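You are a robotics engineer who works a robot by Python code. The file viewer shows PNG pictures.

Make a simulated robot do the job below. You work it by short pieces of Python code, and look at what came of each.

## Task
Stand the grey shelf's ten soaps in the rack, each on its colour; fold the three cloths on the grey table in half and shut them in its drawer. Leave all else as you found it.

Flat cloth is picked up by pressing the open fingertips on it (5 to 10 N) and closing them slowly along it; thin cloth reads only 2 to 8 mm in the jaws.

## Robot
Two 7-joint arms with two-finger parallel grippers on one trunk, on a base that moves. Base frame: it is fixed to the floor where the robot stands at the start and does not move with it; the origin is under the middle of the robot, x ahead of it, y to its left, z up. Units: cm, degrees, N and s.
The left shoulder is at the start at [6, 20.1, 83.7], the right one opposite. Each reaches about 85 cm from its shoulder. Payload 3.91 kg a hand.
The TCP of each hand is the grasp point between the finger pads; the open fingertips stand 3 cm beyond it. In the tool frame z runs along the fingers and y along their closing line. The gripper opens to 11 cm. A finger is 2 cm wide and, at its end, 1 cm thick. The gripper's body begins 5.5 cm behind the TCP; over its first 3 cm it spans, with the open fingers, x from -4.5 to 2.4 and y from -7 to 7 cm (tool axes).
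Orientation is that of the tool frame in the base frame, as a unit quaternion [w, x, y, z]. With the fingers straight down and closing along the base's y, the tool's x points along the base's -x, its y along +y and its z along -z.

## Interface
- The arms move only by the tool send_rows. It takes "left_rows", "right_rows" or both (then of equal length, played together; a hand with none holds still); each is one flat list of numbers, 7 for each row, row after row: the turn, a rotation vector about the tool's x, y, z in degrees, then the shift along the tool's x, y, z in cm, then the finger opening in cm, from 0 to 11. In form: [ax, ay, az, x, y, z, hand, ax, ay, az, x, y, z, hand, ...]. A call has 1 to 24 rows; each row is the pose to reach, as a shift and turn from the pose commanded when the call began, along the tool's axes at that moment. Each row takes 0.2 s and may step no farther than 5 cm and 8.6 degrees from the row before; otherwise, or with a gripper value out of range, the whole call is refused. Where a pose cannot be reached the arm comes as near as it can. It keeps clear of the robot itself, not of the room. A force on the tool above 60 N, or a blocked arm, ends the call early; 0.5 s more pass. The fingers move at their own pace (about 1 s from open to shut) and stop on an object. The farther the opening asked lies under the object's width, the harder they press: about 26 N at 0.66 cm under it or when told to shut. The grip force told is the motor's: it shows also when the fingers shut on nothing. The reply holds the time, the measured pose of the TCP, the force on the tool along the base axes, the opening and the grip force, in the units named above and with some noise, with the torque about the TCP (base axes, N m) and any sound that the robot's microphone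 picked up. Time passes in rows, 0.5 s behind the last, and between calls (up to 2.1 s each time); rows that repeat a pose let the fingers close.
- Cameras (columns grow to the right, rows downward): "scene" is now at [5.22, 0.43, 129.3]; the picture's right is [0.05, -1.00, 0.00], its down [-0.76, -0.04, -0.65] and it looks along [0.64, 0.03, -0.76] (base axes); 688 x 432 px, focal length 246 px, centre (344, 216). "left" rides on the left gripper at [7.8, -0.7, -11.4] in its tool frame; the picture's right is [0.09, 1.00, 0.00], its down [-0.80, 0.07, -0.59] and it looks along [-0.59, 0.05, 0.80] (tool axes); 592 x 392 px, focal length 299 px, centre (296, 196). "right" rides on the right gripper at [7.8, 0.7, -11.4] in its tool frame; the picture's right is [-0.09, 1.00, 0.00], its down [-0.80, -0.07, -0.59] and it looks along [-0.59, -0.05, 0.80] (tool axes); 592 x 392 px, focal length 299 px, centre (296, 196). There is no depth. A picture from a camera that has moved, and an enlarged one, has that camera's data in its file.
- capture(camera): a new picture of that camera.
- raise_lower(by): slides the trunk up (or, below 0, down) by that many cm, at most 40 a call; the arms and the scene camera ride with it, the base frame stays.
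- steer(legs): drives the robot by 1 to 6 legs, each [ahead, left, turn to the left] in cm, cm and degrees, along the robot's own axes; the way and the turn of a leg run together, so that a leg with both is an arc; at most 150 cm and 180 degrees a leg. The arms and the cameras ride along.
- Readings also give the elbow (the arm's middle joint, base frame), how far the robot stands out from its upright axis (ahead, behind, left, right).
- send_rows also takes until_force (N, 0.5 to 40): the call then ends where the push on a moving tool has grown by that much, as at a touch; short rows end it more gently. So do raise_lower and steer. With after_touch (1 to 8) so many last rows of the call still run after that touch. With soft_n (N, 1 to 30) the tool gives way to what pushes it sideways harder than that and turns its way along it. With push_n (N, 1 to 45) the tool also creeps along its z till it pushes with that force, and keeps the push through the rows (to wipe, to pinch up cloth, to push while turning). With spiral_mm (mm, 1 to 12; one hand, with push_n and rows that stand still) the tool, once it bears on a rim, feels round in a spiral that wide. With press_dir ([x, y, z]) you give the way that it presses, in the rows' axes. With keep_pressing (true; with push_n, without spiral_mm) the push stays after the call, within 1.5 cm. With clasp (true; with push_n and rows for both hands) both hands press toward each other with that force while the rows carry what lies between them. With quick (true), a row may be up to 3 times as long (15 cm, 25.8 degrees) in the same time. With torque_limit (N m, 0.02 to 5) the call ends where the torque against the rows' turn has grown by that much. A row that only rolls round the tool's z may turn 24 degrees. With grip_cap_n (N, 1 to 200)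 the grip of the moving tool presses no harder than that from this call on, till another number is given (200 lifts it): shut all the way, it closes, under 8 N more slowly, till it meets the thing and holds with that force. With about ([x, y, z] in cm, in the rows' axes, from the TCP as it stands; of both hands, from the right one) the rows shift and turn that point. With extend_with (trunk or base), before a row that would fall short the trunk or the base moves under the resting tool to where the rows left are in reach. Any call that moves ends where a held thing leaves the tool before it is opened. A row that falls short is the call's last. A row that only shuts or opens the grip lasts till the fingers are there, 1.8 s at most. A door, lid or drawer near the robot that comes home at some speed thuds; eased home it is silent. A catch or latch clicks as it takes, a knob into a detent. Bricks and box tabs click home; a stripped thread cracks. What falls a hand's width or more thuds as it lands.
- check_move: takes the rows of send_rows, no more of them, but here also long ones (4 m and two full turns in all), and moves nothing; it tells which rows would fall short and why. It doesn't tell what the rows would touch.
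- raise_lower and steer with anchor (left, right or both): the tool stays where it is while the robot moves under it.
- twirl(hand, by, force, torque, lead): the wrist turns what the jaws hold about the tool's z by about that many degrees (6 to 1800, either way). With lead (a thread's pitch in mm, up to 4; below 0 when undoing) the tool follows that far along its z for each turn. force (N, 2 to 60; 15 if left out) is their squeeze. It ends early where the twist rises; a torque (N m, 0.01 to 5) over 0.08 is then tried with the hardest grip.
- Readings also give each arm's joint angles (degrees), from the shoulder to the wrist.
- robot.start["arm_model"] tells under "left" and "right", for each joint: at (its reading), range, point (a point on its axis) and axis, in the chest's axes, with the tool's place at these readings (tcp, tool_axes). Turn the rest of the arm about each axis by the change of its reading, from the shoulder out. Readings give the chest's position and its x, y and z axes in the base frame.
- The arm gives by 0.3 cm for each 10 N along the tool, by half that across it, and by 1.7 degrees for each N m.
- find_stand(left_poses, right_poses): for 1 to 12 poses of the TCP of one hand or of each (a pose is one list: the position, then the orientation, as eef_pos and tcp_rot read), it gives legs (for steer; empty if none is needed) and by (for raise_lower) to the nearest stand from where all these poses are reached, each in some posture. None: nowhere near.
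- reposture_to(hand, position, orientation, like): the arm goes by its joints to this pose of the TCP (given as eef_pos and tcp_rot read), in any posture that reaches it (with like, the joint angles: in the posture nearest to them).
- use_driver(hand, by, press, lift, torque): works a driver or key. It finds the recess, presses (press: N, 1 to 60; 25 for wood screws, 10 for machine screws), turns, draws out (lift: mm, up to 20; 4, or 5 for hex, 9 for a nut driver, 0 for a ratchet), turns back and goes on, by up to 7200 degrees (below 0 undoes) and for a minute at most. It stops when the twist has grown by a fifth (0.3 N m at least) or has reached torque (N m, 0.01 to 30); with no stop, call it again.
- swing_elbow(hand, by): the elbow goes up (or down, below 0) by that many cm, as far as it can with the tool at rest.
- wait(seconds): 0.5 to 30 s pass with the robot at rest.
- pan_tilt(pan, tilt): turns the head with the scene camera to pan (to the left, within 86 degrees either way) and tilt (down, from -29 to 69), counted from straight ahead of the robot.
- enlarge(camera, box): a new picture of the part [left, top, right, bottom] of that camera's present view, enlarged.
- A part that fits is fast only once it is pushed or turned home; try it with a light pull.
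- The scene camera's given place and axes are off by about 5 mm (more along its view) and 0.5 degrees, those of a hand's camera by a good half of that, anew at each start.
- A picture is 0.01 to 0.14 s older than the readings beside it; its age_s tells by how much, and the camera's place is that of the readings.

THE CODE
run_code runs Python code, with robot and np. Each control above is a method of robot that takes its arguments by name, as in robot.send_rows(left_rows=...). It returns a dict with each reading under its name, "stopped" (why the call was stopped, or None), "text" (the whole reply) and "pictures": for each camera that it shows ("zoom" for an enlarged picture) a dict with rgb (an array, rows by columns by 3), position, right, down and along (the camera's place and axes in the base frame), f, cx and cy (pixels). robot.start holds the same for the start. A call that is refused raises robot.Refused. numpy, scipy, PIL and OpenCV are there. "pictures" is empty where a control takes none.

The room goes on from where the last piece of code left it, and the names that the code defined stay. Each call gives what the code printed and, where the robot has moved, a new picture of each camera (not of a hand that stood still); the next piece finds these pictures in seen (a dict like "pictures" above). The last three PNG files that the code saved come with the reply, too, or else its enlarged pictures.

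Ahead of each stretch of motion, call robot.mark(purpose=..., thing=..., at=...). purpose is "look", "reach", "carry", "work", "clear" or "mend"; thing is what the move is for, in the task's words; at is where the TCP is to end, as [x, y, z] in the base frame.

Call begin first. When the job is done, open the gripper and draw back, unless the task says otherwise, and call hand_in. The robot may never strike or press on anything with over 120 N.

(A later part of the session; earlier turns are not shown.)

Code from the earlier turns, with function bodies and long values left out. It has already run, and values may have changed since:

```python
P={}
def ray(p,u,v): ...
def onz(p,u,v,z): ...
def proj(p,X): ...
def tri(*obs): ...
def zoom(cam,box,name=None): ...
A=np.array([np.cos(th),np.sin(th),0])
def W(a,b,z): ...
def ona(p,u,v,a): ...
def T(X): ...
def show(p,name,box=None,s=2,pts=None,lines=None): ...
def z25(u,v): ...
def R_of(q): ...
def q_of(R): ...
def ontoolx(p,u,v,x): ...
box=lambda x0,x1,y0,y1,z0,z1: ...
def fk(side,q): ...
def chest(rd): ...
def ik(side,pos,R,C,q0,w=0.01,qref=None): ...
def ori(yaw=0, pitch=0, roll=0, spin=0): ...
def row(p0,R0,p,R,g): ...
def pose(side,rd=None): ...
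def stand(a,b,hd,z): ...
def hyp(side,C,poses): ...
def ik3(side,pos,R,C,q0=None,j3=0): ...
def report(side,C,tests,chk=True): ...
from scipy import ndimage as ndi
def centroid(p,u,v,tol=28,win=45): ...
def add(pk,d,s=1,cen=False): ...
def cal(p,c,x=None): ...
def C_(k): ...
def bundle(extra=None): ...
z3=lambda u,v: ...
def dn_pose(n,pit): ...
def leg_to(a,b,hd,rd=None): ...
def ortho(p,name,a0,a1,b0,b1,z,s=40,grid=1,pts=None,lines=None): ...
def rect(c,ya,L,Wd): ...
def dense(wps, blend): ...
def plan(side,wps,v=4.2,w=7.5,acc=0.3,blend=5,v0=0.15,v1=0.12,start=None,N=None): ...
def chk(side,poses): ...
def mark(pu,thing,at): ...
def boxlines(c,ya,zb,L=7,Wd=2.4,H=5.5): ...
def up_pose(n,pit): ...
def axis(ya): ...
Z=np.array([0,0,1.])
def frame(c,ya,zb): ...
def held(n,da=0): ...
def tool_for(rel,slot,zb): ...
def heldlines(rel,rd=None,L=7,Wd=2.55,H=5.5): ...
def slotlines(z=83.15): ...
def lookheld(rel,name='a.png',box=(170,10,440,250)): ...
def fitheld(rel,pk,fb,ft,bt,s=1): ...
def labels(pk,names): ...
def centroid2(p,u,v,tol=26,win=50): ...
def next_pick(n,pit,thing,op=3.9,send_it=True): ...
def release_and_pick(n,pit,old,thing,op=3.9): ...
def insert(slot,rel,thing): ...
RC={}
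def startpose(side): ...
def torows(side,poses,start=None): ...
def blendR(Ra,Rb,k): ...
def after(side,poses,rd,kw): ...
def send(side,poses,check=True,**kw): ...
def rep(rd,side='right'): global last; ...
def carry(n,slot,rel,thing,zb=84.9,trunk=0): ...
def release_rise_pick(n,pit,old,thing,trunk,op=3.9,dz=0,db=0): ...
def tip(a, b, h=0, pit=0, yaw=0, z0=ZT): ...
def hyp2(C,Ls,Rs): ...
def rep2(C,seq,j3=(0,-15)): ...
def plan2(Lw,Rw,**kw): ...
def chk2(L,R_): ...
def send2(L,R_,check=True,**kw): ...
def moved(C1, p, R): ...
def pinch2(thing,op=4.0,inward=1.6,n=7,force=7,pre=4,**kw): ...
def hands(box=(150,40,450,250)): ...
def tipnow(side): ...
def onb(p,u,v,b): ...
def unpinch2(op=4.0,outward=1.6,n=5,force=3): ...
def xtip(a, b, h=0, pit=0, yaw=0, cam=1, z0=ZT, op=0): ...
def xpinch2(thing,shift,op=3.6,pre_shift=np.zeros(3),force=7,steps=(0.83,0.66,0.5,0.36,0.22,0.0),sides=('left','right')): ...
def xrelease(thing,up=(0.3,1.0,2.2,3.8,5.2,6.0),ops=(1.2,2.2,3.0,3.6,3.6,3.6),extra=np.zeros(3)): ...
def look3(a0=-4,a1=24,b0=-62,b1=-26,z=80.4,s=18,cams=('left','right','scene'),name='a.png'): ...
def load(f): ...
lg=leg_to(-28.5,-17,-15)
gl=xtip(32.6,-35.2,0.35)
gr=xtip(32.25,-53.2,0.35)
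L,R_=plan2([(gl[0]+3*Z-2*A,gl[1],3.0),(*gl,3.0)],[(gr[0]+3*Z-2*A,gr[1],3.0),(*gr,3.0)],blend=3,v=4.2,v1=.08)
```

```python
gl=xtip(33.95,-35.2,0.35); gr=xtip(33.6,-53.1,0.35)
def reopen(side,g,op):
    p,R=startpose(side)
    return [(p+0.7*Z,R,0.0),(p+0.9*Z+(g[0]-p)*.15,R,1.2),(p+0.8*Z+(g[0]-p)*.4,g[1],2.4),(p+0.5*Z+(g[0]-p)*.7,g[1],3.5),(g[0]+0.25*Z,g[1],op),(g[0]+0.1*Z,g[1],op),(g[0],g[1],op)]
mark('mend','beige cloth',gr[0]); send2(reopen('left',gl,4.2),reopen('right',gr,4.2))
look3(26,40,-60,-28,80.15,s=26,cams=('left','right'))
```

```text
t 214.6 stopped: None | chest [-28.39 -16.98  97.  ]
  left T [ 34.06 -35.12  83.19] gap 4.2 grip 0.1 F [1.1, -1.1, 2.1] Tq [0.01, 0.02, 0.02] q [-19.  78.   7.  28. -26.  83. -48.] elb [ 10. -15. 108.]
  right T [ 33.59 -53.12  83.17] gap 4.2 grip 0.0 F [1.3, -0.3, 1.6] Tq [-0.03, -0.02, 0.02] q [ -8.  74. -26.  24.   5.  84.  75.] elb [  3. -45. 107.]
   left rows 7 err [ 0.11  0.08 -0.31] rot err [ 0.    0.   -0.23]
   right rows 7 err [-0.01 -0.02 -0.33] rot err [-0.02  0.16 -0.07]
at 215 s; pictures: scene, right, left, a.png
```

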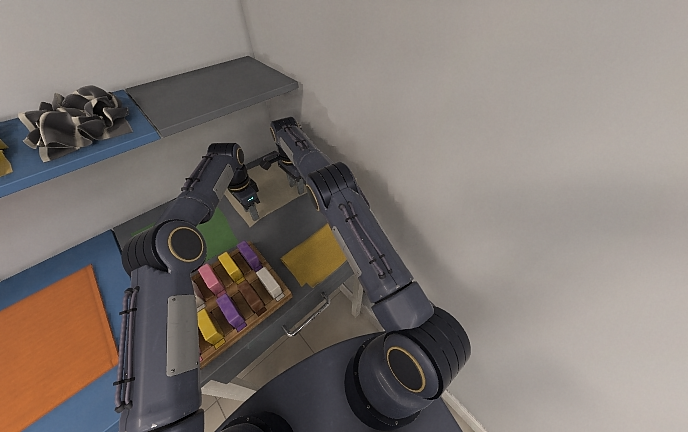

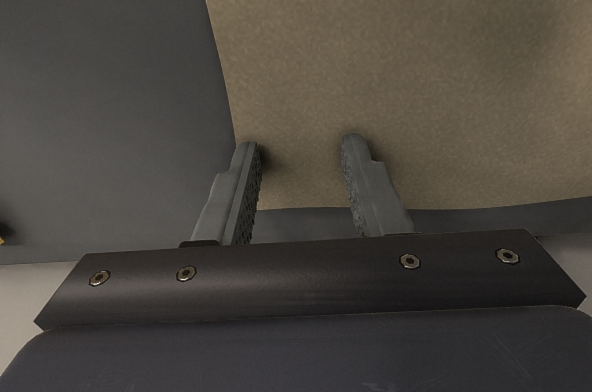

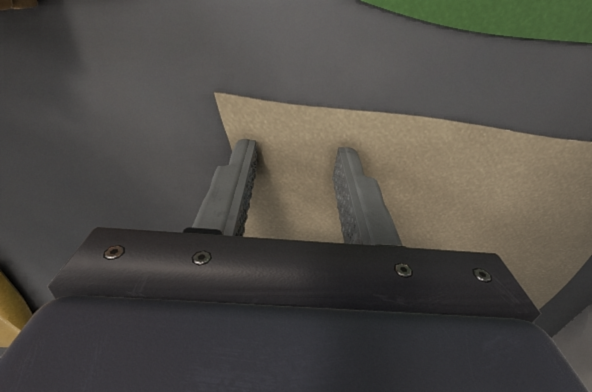

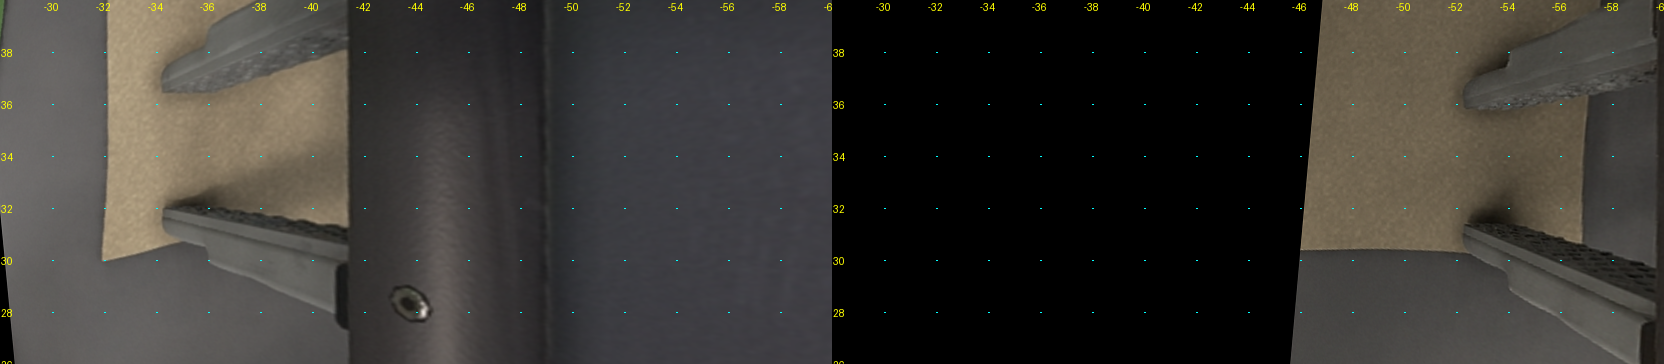

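```python
r=xpinch2('beige cloth',-0.8*A,op=4.2,steps=(0.87,0.74,0.61,0.48,0.35,0.22,0.0))
hands((190,70,410,215))
```

```text
t 217.4 stopped: None | chest [-28.44 -16.96  97.01]
  left T [ 33.23 -35.06  83.17] gap 0.0 grip 3.0 F [0.9, -1.2, 7.5] Tq [-0.02, 0.03, 0.01] q [-19.  75.   7.  33. -26.  80. -47.] elb [ 10. -14. 109.]
  right T [ 32.87 -53.03  83.15] gap 0.25 grip 22.1 F [2.1, -0.2, 5.9] Tq [0.01, -0.02, 0.04] q [-10.  72. -26.  30.   5.  80.  75.] elb [  3. -45. 109.]
   left rows 13 err [-0.03  0.07 -0.02] rot err [-0.37 -0.44 -0.26]
   right rows 13 err [ 0.07  0.09 -0.02] rot err [-0.22 -0.31 -0.05]
at 217 s; pictures: scene, right, left, h.png
```

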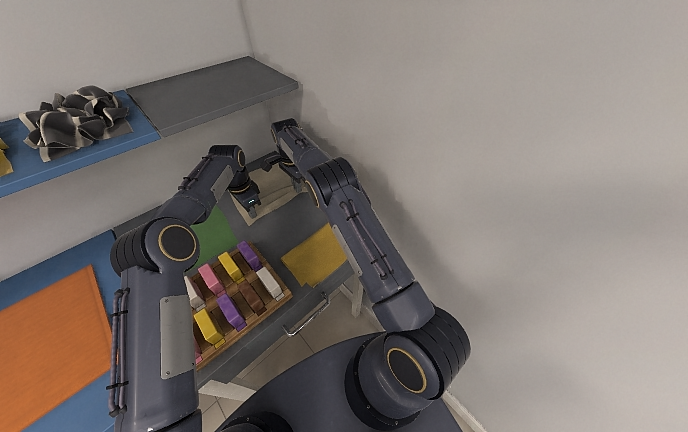

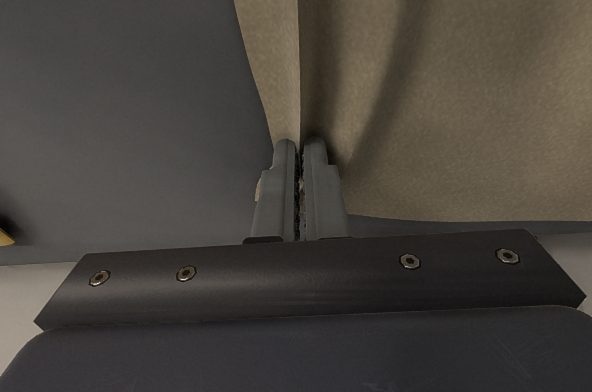

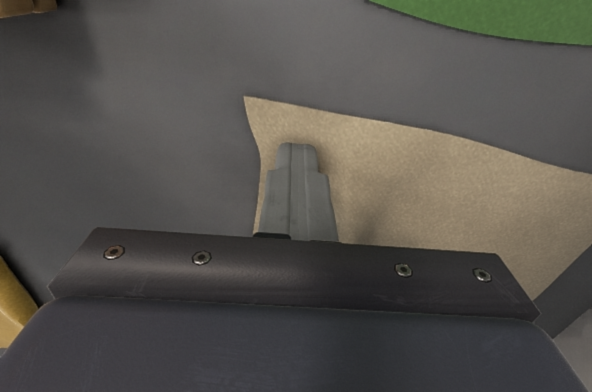

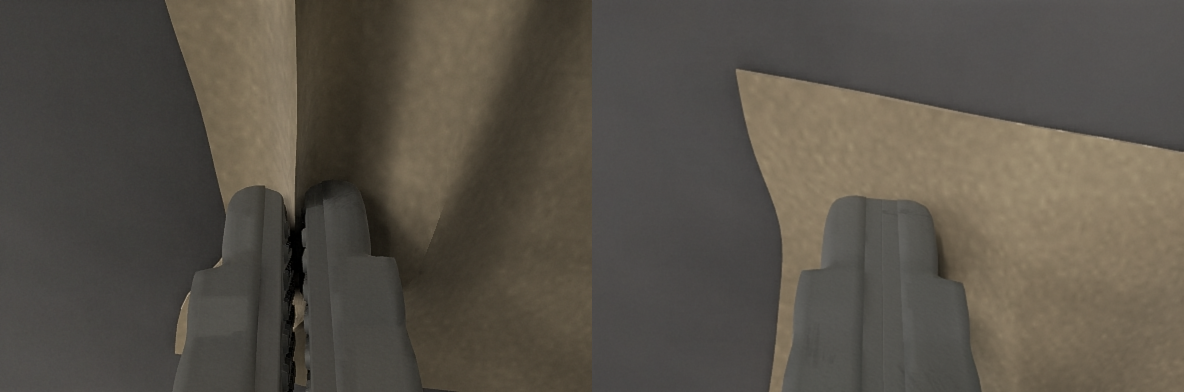

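```python
z=zoom('scene',[215,160,325,235],'sz'); show(P['sz'],'b.png',s=2)
look3(26,46,-60,-28,80.15,s=20,cams=('left','right','scene'))
```

```text
at 217 s; pictures: b.png, a.png
```

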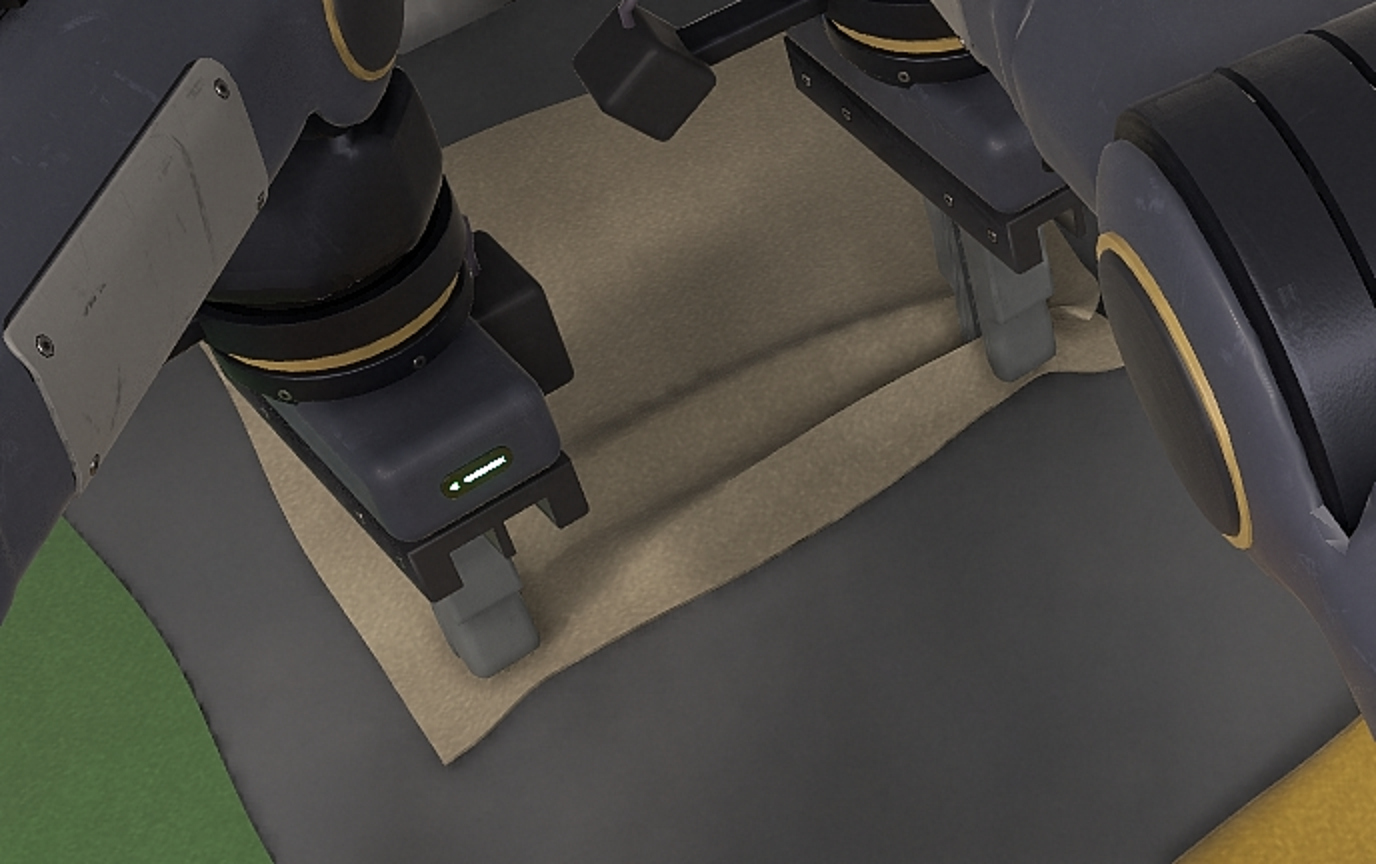

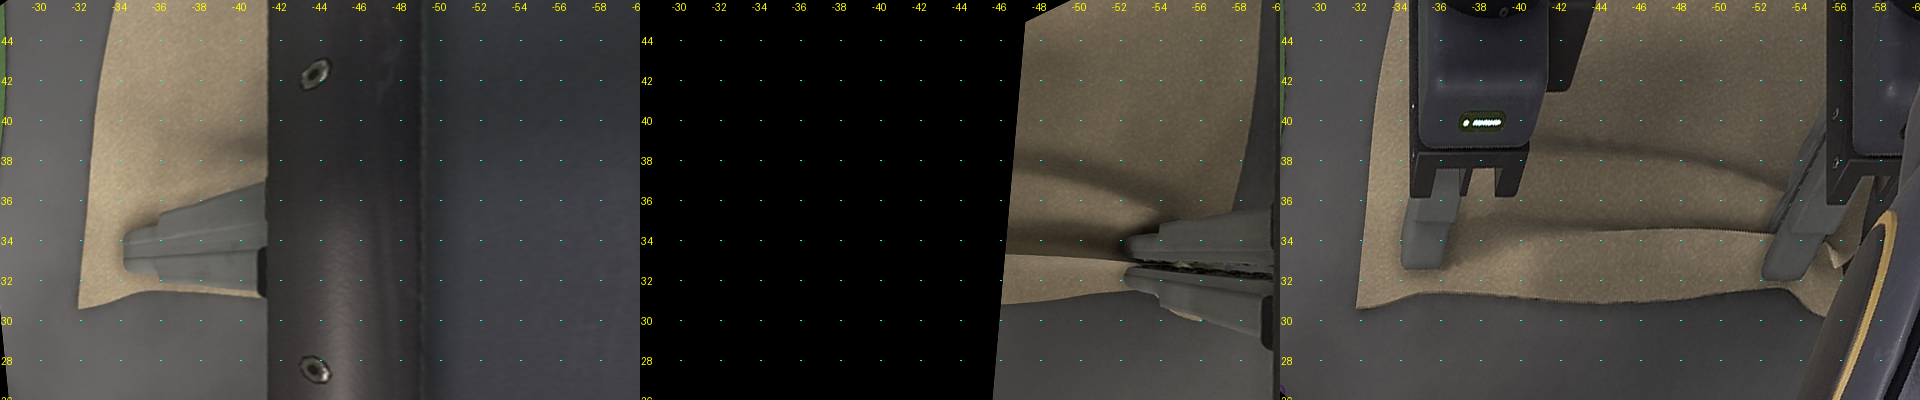

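```python
gl=xtip(33.9,-36.2,0.65)
p,R=startpose('left')
ps=[(p+0.9*Z,R,0.0),(p+1.7*Z+(gl[0]-p)*.15,R,1.2),(p+1.7*Z+(gl[0]-p)*.4,gl[1],2.4),(p+1.3*Z+(gl[0]-p)*.7,gl[1],3.5),(gl[0]+0.6*Z,gl[1],4.3),(gl[0]+0.2*Z,gl[1],4.3),(gl[0],gl[1],4.3)]
mark('mend','beige cloth',gl[0]); send('left',ps)
z=zoom('scene',[215,160,325,235],'sz'); show(P['sz'],'b.png',s=1.5)
look3(26,46,-48,-28,80.15,s=30,cams=('left',))
```

```text
t 219.2 stopped: None | chest [-28.41 -16.97  97.  ]
  left T [ 33.87 -36.21  83.45] gap 4.25 grip 0.1 F [0.1, -0.2, 0.2] Tq [0.02, 0.01, 0.01] q [-20.  80.   7.  23. -26.  86. -49.] elb [ 10. -16. 106.]
   left rows 7 err [-0.03 -0.01 -0.35] rot err [ 0.16  0.02 -0.07]
at 219 s; pictures: scene, left, b.png, a.png
```

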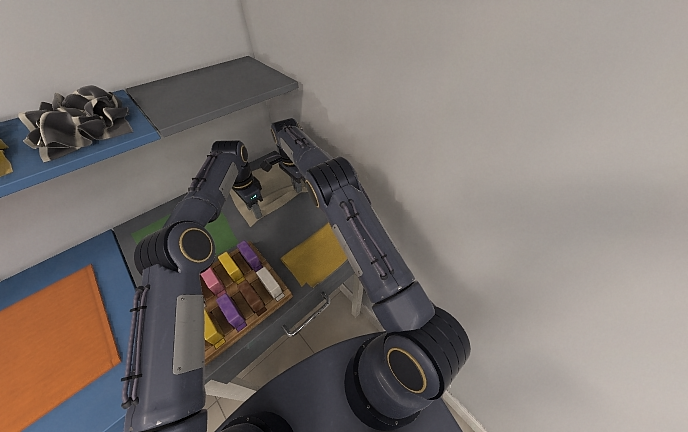

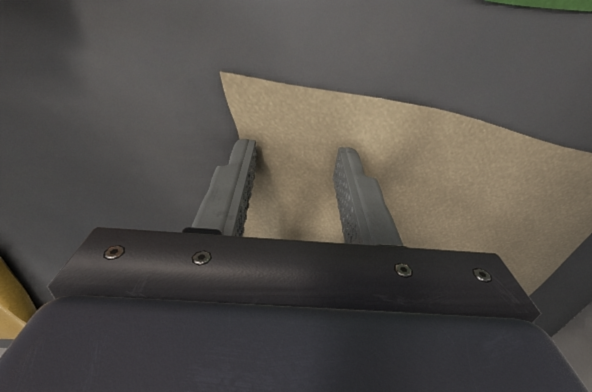

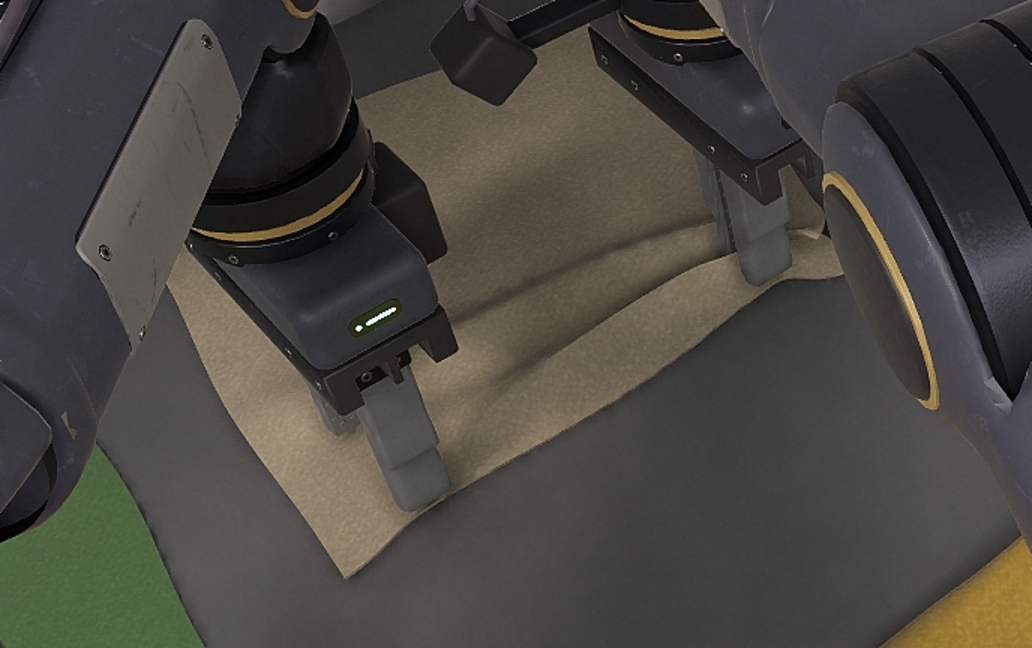

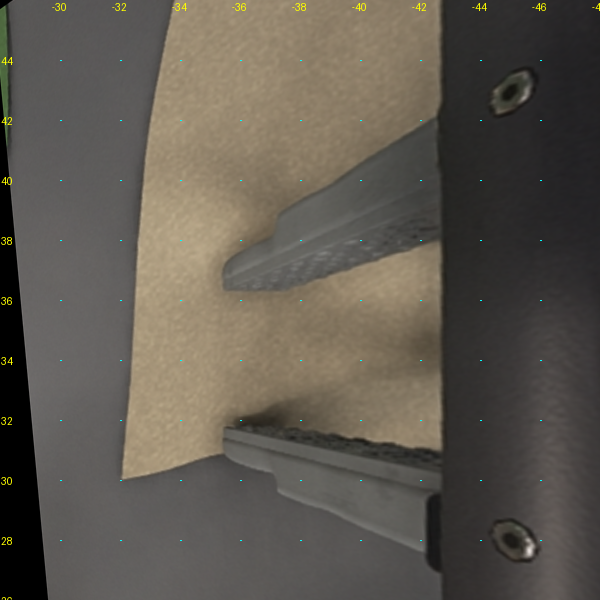

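```python
r=xpinch2('beige cloth',-0.8*A,op=4.3,steps=(0.88,0.76,0.64,0.53,0.42,0.31,0.2,0.0),sides=('left',),force=8)
hands((190,70,410,215))
```

```text
t 223.3 stopped: None | chest [-28.45 -16.95  97.  ]
  left T [ 33.18 -36.24  83.16] gap 0.25 grip 17.5 F [0.9, 0.9, 9.7] Tq [-0.02, 0.08, 0.01] q [-20.  78.   7.  28. -26.  83. -47.] elb [ 10. -15. 108.]
   left rows 14 err [ 0.11 -0.03 -0.29] rot err [-0.36 -0.03 -0.3 ]
at 223 s; pictures: scene, left, h.png
```

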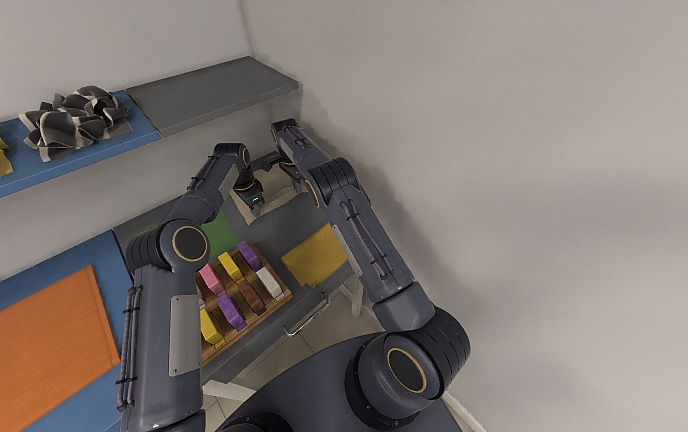

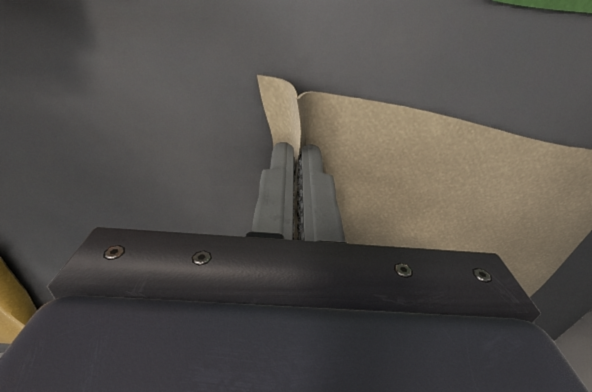

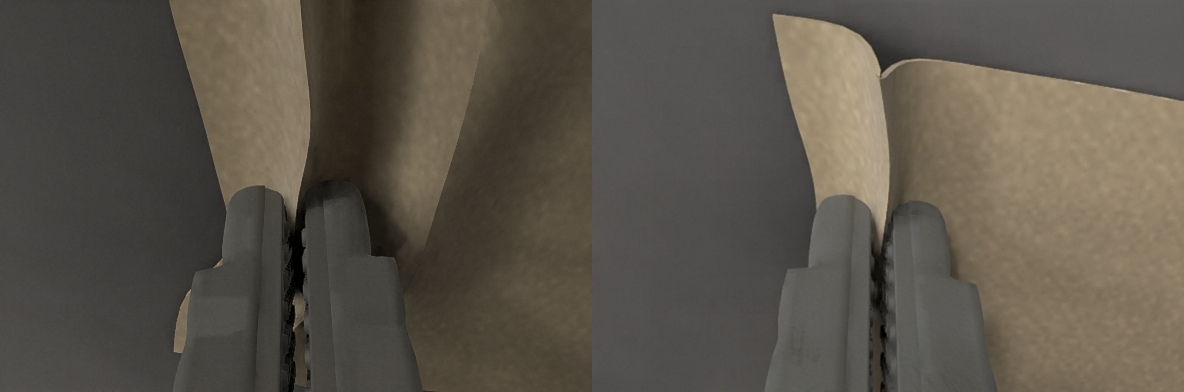

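```python
w=[(31.5,2.0),(26,4.5),(14.3,5.7)]
Lw=[(*xtip(a+0.15,-36.1,h),0) for a,h in w]; Rw=[(*xtip(a-0.15,-53.0,h),0) for a,h in w]
L,R_=plan2(Lw,Rw,v=2.4,blend=3,acc=.25,v1=.06)
mark('work','beige cloth',R_[-1][0]); send2(L,R_)
look3(10,42,-62,-28,80.15,s=19)
```

```text
t 226.9 stopped: None | chest [-28.48 -16.97  97.  ]
  left T [ 14.44 -36.1   88.4 ] gap 0.25 grip 17.6 F [0.3, -0.3, 0.1] Tq [-0.03, 0.03, 0.0] q [-32.  51.   8.  79. -24.  66. -24.] elb [  2. -10. 122.]
  right T [ 14.23 -53.02  88.6 ] gap 0.25 grip 22.4 F [0.0, 0.7, -0.1] Tq [-0.02, 0.0, 0.02] q [-23.  35. -32.  89.  -2.  59.  72.] elb [-11. -45. 126.]
   left rows 12 err [-0.01  0.   -0.45] rot err [-0.1   0.23 -0.23]
   right rows 12 err [ 0.08 -0.02 -0.25] rot err [ 0.23  0.1  -0.07]
at 227 s; pictures: scene, right, left, a.png
```

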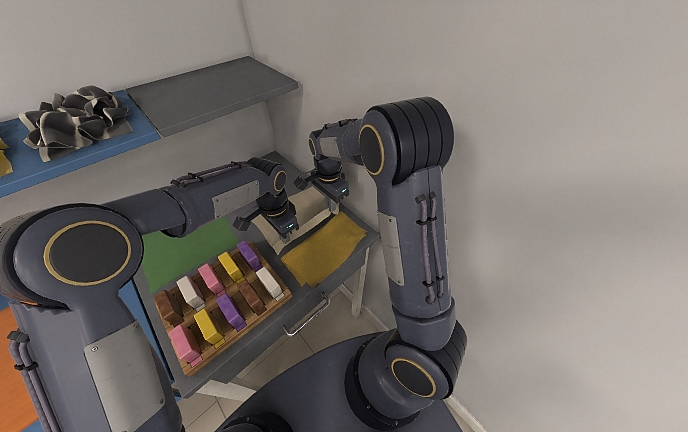

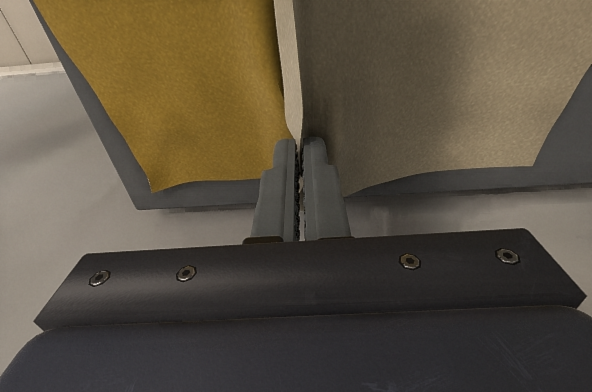

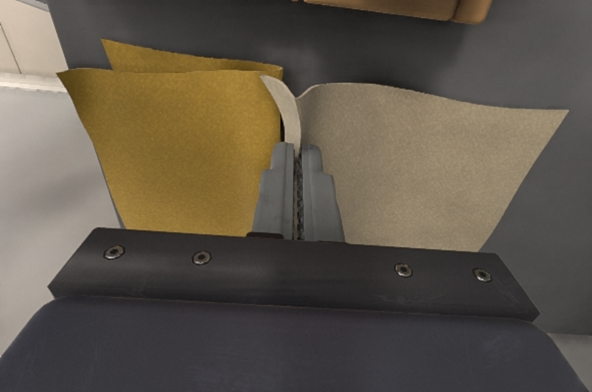

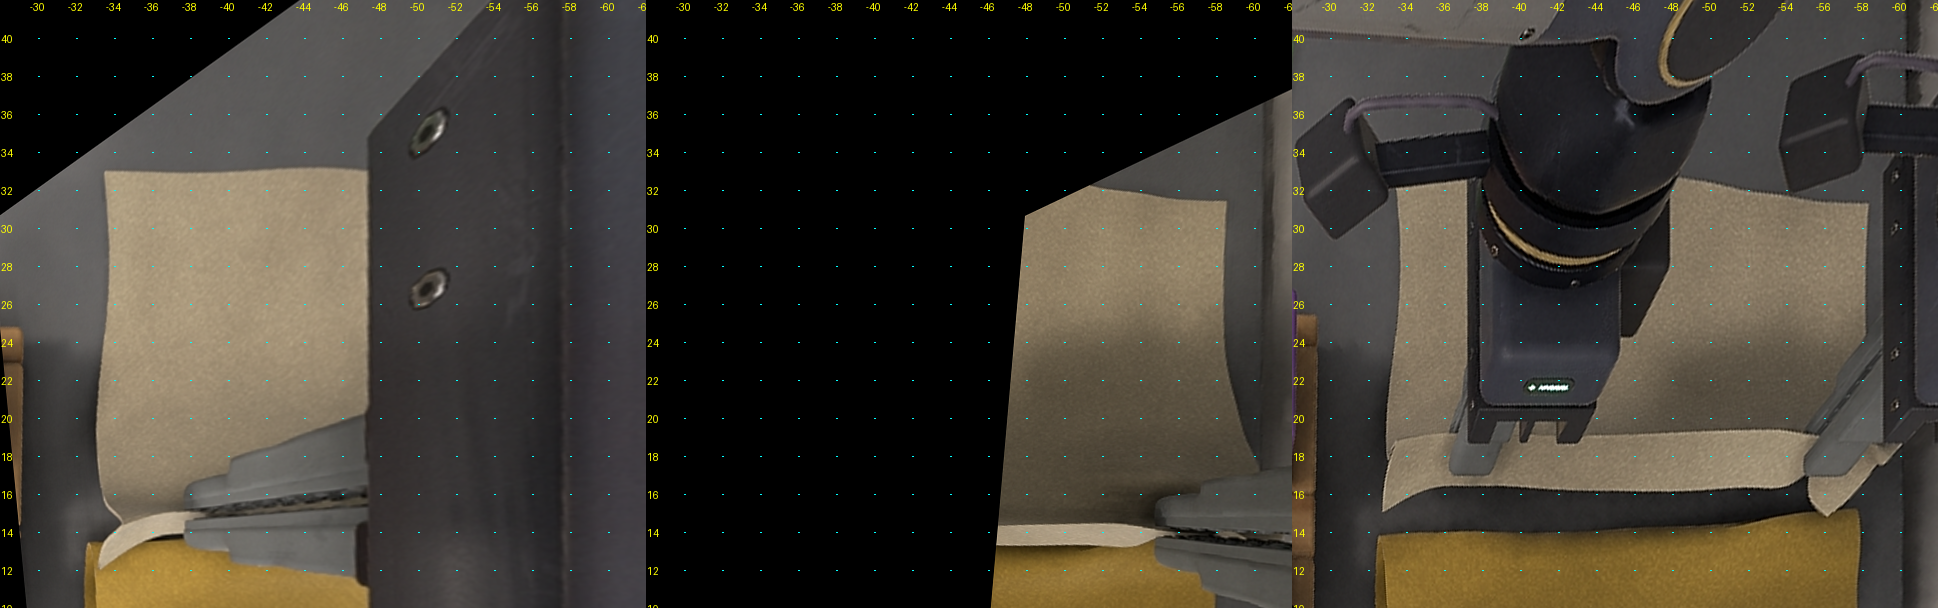

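```python
def arc2(el,er,fl,fr,apex,h_end=1.25):
    out=[]
    for side,e,f_ in (('left',el,fl),('right',er,fr)):
        t=tipnow(side); b0=t[1]
        out.append([(*xtip(f_,b0+(e[1]-b0)*.5,apex),0),(*xtip(f_+(e[0]-f_)*.62,b0+(e[1]-b0)*.9,apex*.62),0),(*xtip(e[0],e[1],h_end),0)])
    return out
Lw,Rw=arc2((28.3,-37.4),(26.4,-54.3),20.4,19.2,6.4,1.1)
L,R_=plan2(Lw,Rw,v=1.8,blend=3,acc=.25,v1=.06)
mark('work','beige cloth',R_[-1][0]); send2(L,R_)
look3(12,38,-62,-28,80.3,s=19)
```

```text
t 229.7 stopped: None | chest [-28.42 -16.97  97.  ]
  left T [ 28.27 -37.39  84.3 ] gap 0.25 grip 17.2 F [0.3, -1.6, 0.9] Tq [-0.03, 0.01, 0.0] q [-24.  70.   7.  45. -25.  76. -40.] elb [  8. -14. 112.]
  right T [ 26.36 -54.26  84.27] gap 0.25 grip 22.2 F [-0.3, 1.8, 2.0] Tq [0.03, -0.03, 0.01] q [-14.  57. -28.  57.   3.  68.  72.] elb [ -1. -45. 116.]
   left rows 12 err [-0.03  0.01  0.05] rot err [-0.1   0.23 -0.07]
   right rows 12 err [-0.04  0.04  0.02] rot err [0.   0.   0.41]
at 230 s; pictures: scene, right, left, a.png
```

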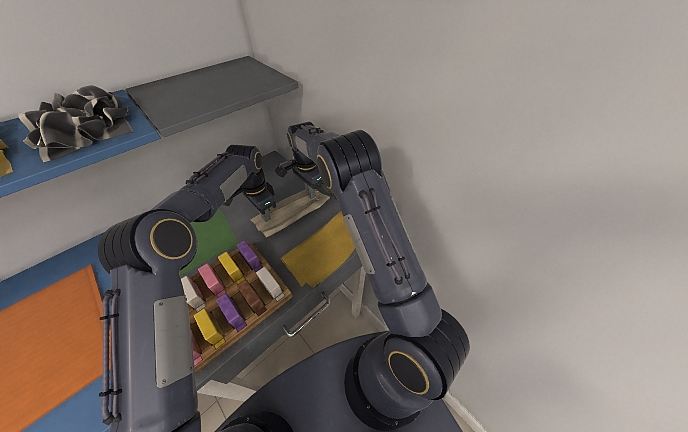

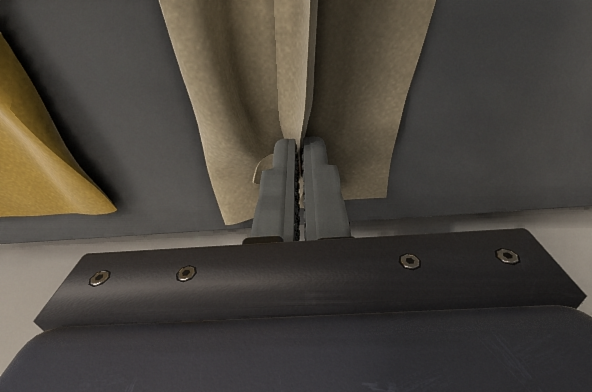

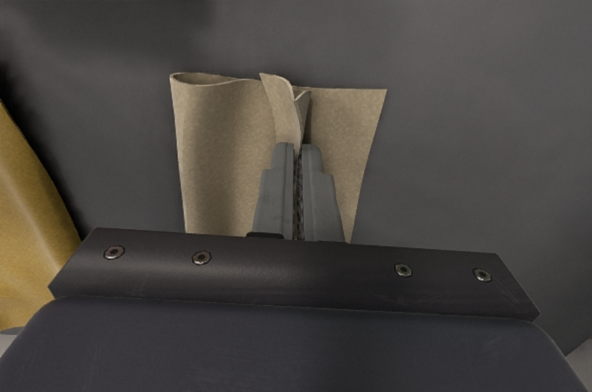

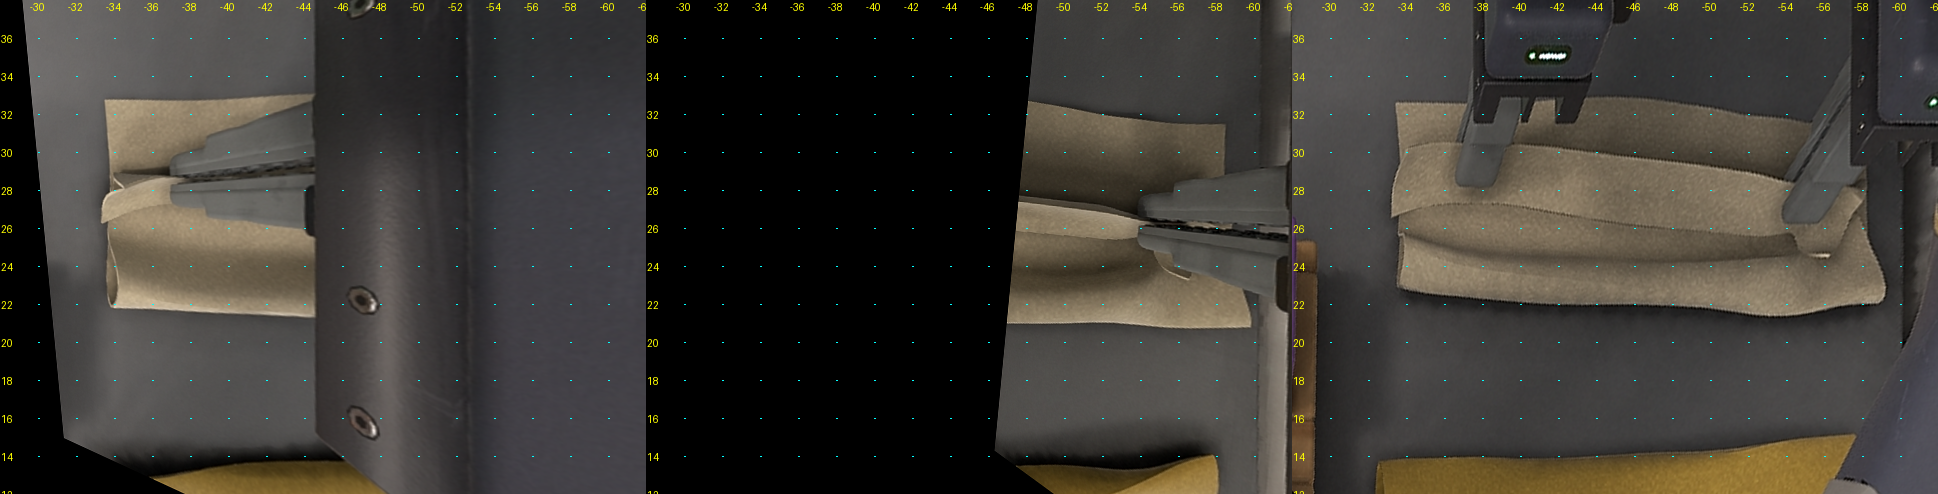

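```python
def fwd_release(thing,prof=((0.0,0.0,1.0),(0.7,0,2.2),(1.6,-0.1,3.0),(2.6,-0.2,3.0),(3.5,-0.1,3.0),(4.2,0.6,3.0),(4.3,2.0,3.0),(3.6,3.2,3.0),(3.0,3.6,3.0)),d=None):
    rows={}
    for side in ('left','right'):
        p,R=startpose(side); rows[side]=[(p+(A if d is None else d)*x+Z*h,R,o) for x,h,o in prof]
    mark('clear',thing,rows['right'][-1][0]); return send2(rows['left'],rows['right'])
fwd_release('beige cloth')
look3(12,38,-62,-28,80.3,s=19)
```

```text
t 236.7 stopped: None | chest [-28.42 -16.99  97.  ]
  left T [ 31.22 -37.42  87.84] gap 3.0 grip 0.2 F [-0.2, 0.0, 0.3] Tq [0.0, -0.02, 0.02] q [-24.  74.   7.  29. -25.  87. -45.] elb [  9. -15. 110.]
  right T [ 29.3  -54.35  87.87] gap 3.05 grip 0.0 F [0.0, 0.3, -0.1] Tq [-0.03, 0.0, 0.0] q [-12.  61. -27.  42.   3.  79.  73.] elb [ -0. -45. 115.]
   left rows 9 err [-0.05 -0.03 -0.06] rot err [-0.08  0.18 -0.05]
   right rows 9 err [-0.06 -0.09  0.  ] rot err [-0.02  0.16  0.31]
at 237 s; pictures: scene, right, left, a.png
```

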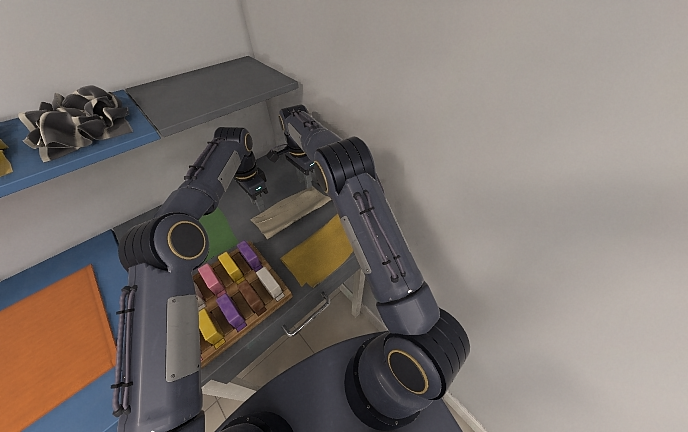

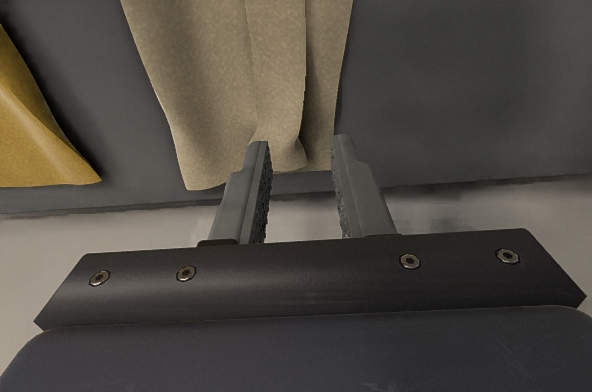

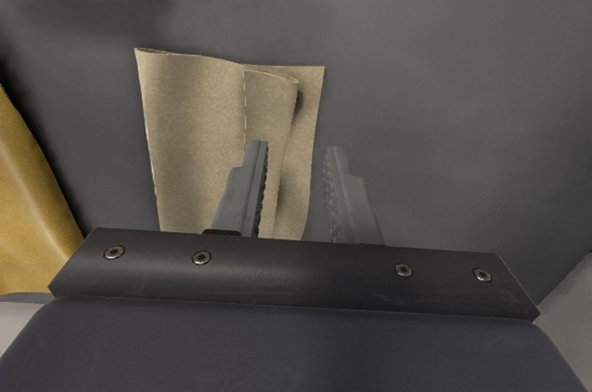

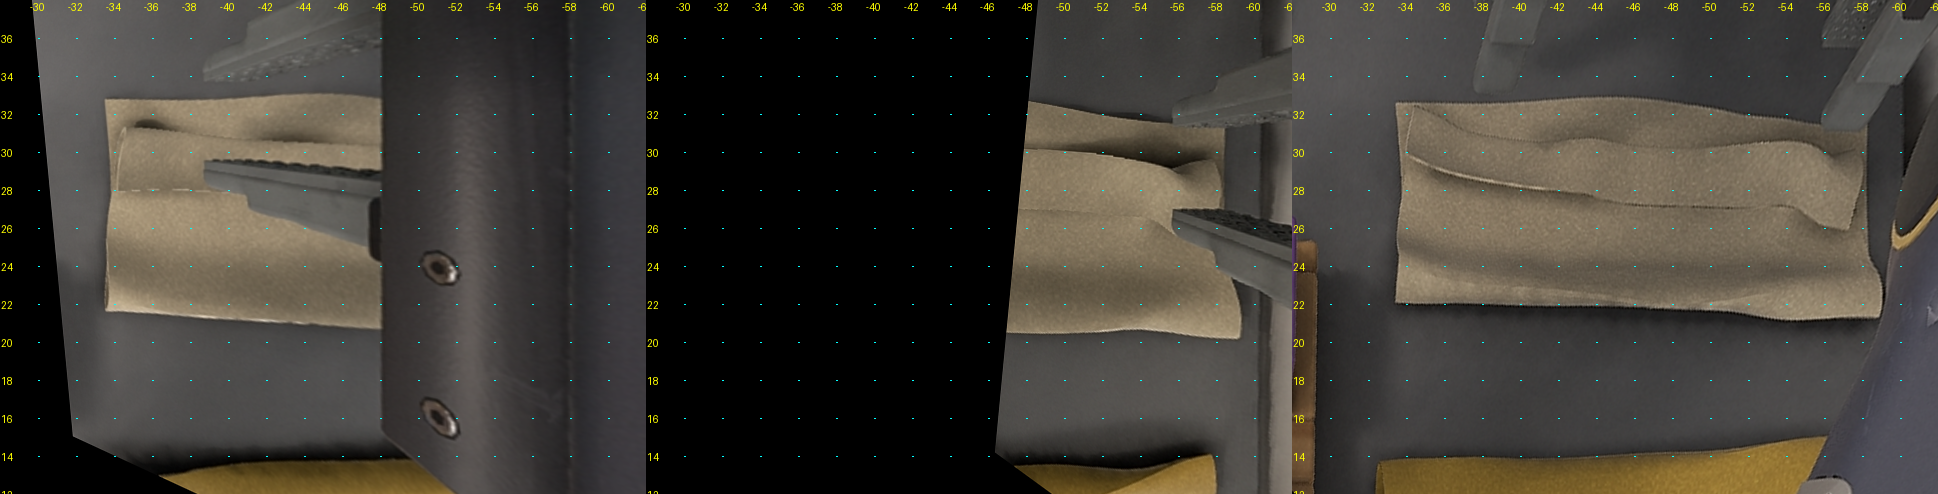

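```python
def brush(thing,starts,ends,bs,h=0.42,op=0.6,pu='work'):
    Ws=[]
    for s_,b in zip(starts,bs): Ws.append([(*xtip(s_+0.6,b,3.0),op),(*xtip(s_,b,h),op)])
    L,R_=plan2(*Ws,v=2.6,blend=1.8,v1=.25)
    n=int(np.ceil(max(abs(e-s_) for s_,e in zip(starts,ends))/1.0))
    for ps,s_,e,b in zip((L,R_),starts,ends,bs):
        sg=np.sign(e-s_)
        ps+=[(*xtip(s_+(e-s_)*k/n,b,h),op) for k in range(1,n+1)]
        ps+=[(*xtip(e+sg*0.5,b,h+0.7),op),(*xtip(e+sg*0.7,b,h+1.9),op),(*xtip(e,b,h+3.2),op),(*xtip(e-sg*0.6,b,h+3.6),op)]
    mark(pu,thing,R_[-1][0]); return send2(L,R_)
brush('beige cloth',(25.6,24.5),(31.2,30.2),(-37.2,-53.9))
look3(12,38,-62,-28,80.3,s=19)
```

```text
t 240.6 stopped: None | chest [-28.4  -16.99  97.  ]
  left T [ 30.63 -37.2   87.2 ] gap 0.6 grip 0.1 F [-0.1, 0.2, -0.2] Tq [-0.02, 0.0, 0.01] q [-23.  72.   7.  33. -24.  84. -45.] elb [  9. -15. 111.]
  right T [ 29.61 -53.91  87.18] gap 0.6 grip 0.1 F [0.1, -0.1, 0.1] Tq [0.01, 0.01, 0.0] q [-12.  62. -27.  43.   3.  78.  73.] elb [ -0. -45. 114.]
   left rows 16 err [0.03 0.   0.03] rot err [0.32 0.03 0.25]
   right rows 16 err [ 0.01 -0.01  0.01] rot err [-0.18  0.15 -0.07]
at 241 s; pictures: scene, right, left, a.png
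```

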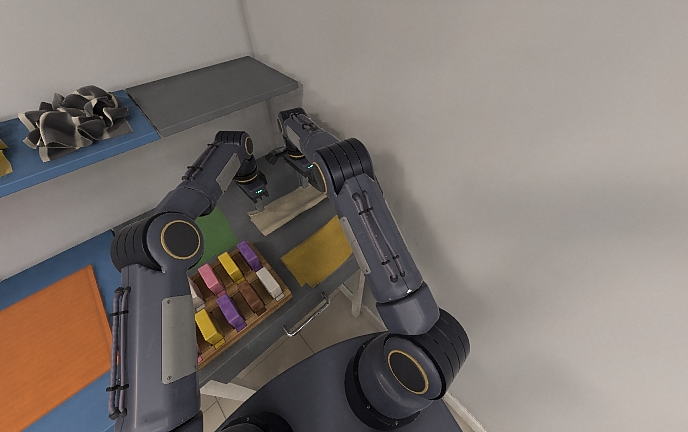

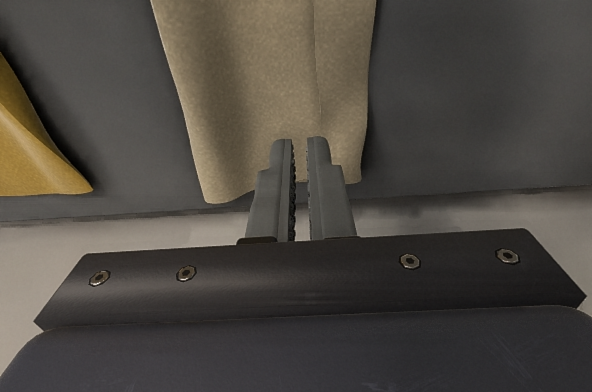

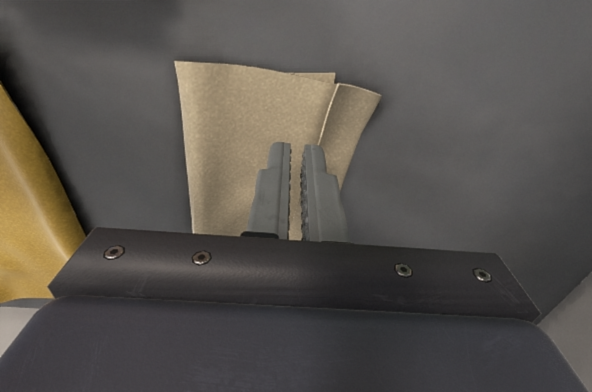

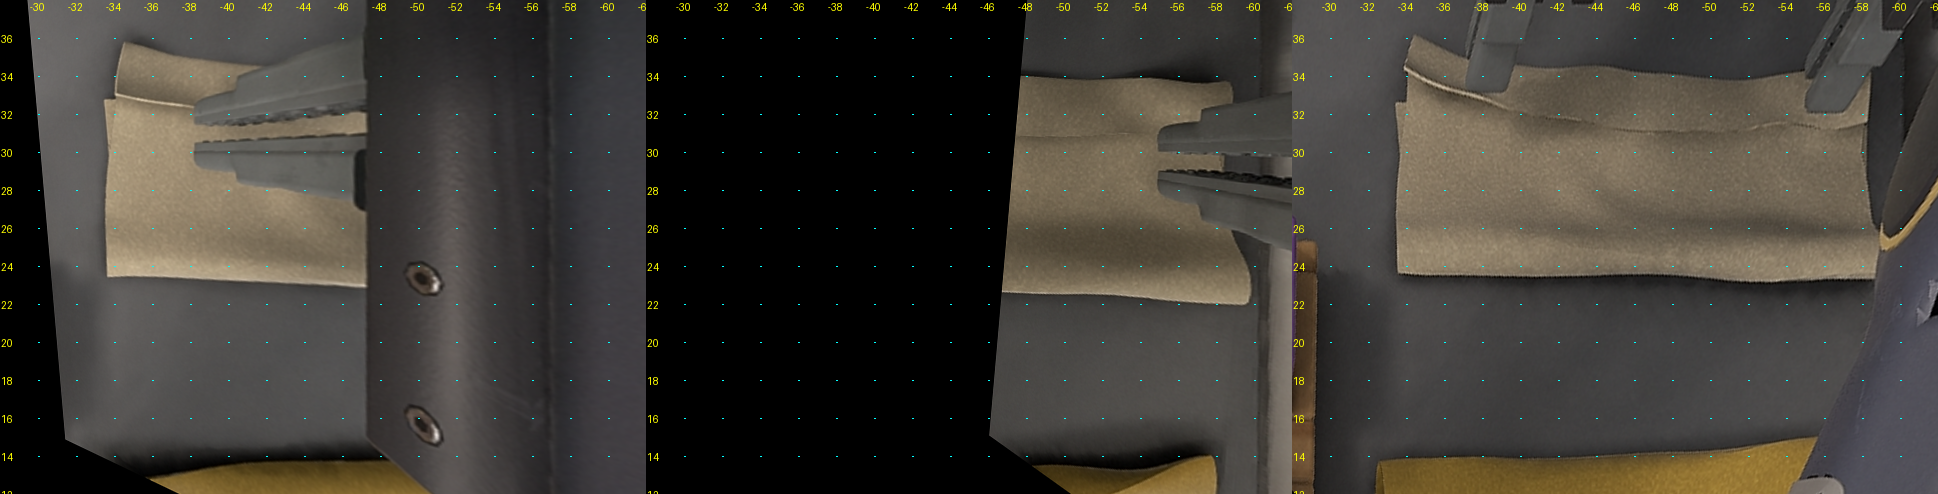

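```python
ortho(C_('s3cl'),'a.png',22,58,-32,2,80.15,s=26,grid=2)
def outline(pk,a0,a1,b0,b1,mask,z=80.15,s=20):
    im=ortho(C_(pk),None,a0,a1,b0,b1,z,s=s).astype(float); m=mask(im)
    lab,n=ndi.label(ndi.binary_opening(m,iterations=2)); m=ndi.binary_fill_holes(lab==np.argmax(np.bincount(lab.ravel())[1:])+1)
    col=lambda b:(lambda i:(a1-(i.max()+1)/s,a1-i.min()/s))(np.nonzero(m[:,int((b1-b)*s)])[0])
    rw=lambda a:(lambda i:(b1-i.min()/s,b1-(i.max()+1)/s))(np.nonzero(m[int((a1-a)*s)])[0])
    return col,rw
for pk in ('s3cl','r3'):
    col,rw=outline(pk,24.5,58,-31,0,lambda im:(im[...,1]>im[...,0]*1.15)&(im[...,1]>im[...,2]*1.15))
    print(pk,[(b,np.round(col(b),2),round(np.mean(col(b)),2)) for b in (-5,-7.3,-15,-24.2,-26)],np.round(rw(40.7),2),np.round(rw(39.4),2))
C2=stand(-27,-15.3,-1,97)
seq=dict(pinch=(xtip(40.7,-7.3,0,0,-3.6),xtip(39.5,-24.2,0,0,-3.6)),lift=(xtip(36,-7.6,11,30,-3.6),xtip(35,-24.5,11,30,-3.6)),lay=(xtip(28.5,-7.6,1,0,-3.6),xtip(27.5,-24.5,1,0,-3.6)))
rep2(C2,seq,(0,-20)); print(hyp2(C2,[v[0] for v in seq.values()],[v[1] for v in seq.values()]))
```

```text
s3cl [(-5, array([28.2, 53. ]), np.float64(40.6)), (-7.3, array([28.3 , 52.95]), np.float64(40.62)), (-15, array([27.65, 53.2 ]), np.float64(40.42)), (-24.2, array([26.8 , 51.85]), np.float64(39.33)), (-26, array([26.45, 51.75]), np.float64(39.1))] [ -2.65 -28.05] [ -2.5 -28. ]
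r3 [(-5, array([28.2 , 53.05]), np.float64(40.62)), (-7.3, array([28.3, 53. ]), np.float64(40.65)), (-15, array([27.65, 53.15]), np.float64(40.4)), (-24.2, array([26.8, 51.8]), np.float64(39.3)), (-26, array([26.4 , 51.75]), np.float64(39.08))] [ -2.7  -28.25] [ -2.55 -28.15]
pinch: l [-11.  74.   0.  28. -20.  82. -78.] e0.0 elb[ 11.   1. 108.] | r [-18.  74. -20.  32.  -1.  79. 104.] e0.0 elb[  9. -30. 109.] | 
lift: l [-18.  39.   0.  83. -40.  41. -53.] e0.0 elb[ -1.   7. 124.] | r [-34.  41. -20.  83. -25.  38. 125.] e0.0 elb[ -3. -33. 125.] | 
lay: l [-15.  51.   0.  76. -22.  61. -65.] e0.0 elb[  4.   5. 120.] | r [-28.  52. -20.  77.  -4.  58. 109.] e0.0 elb[  2. -32. 121.] | 
every row is in reach
at 241 s; pictures: scene, a.png
```

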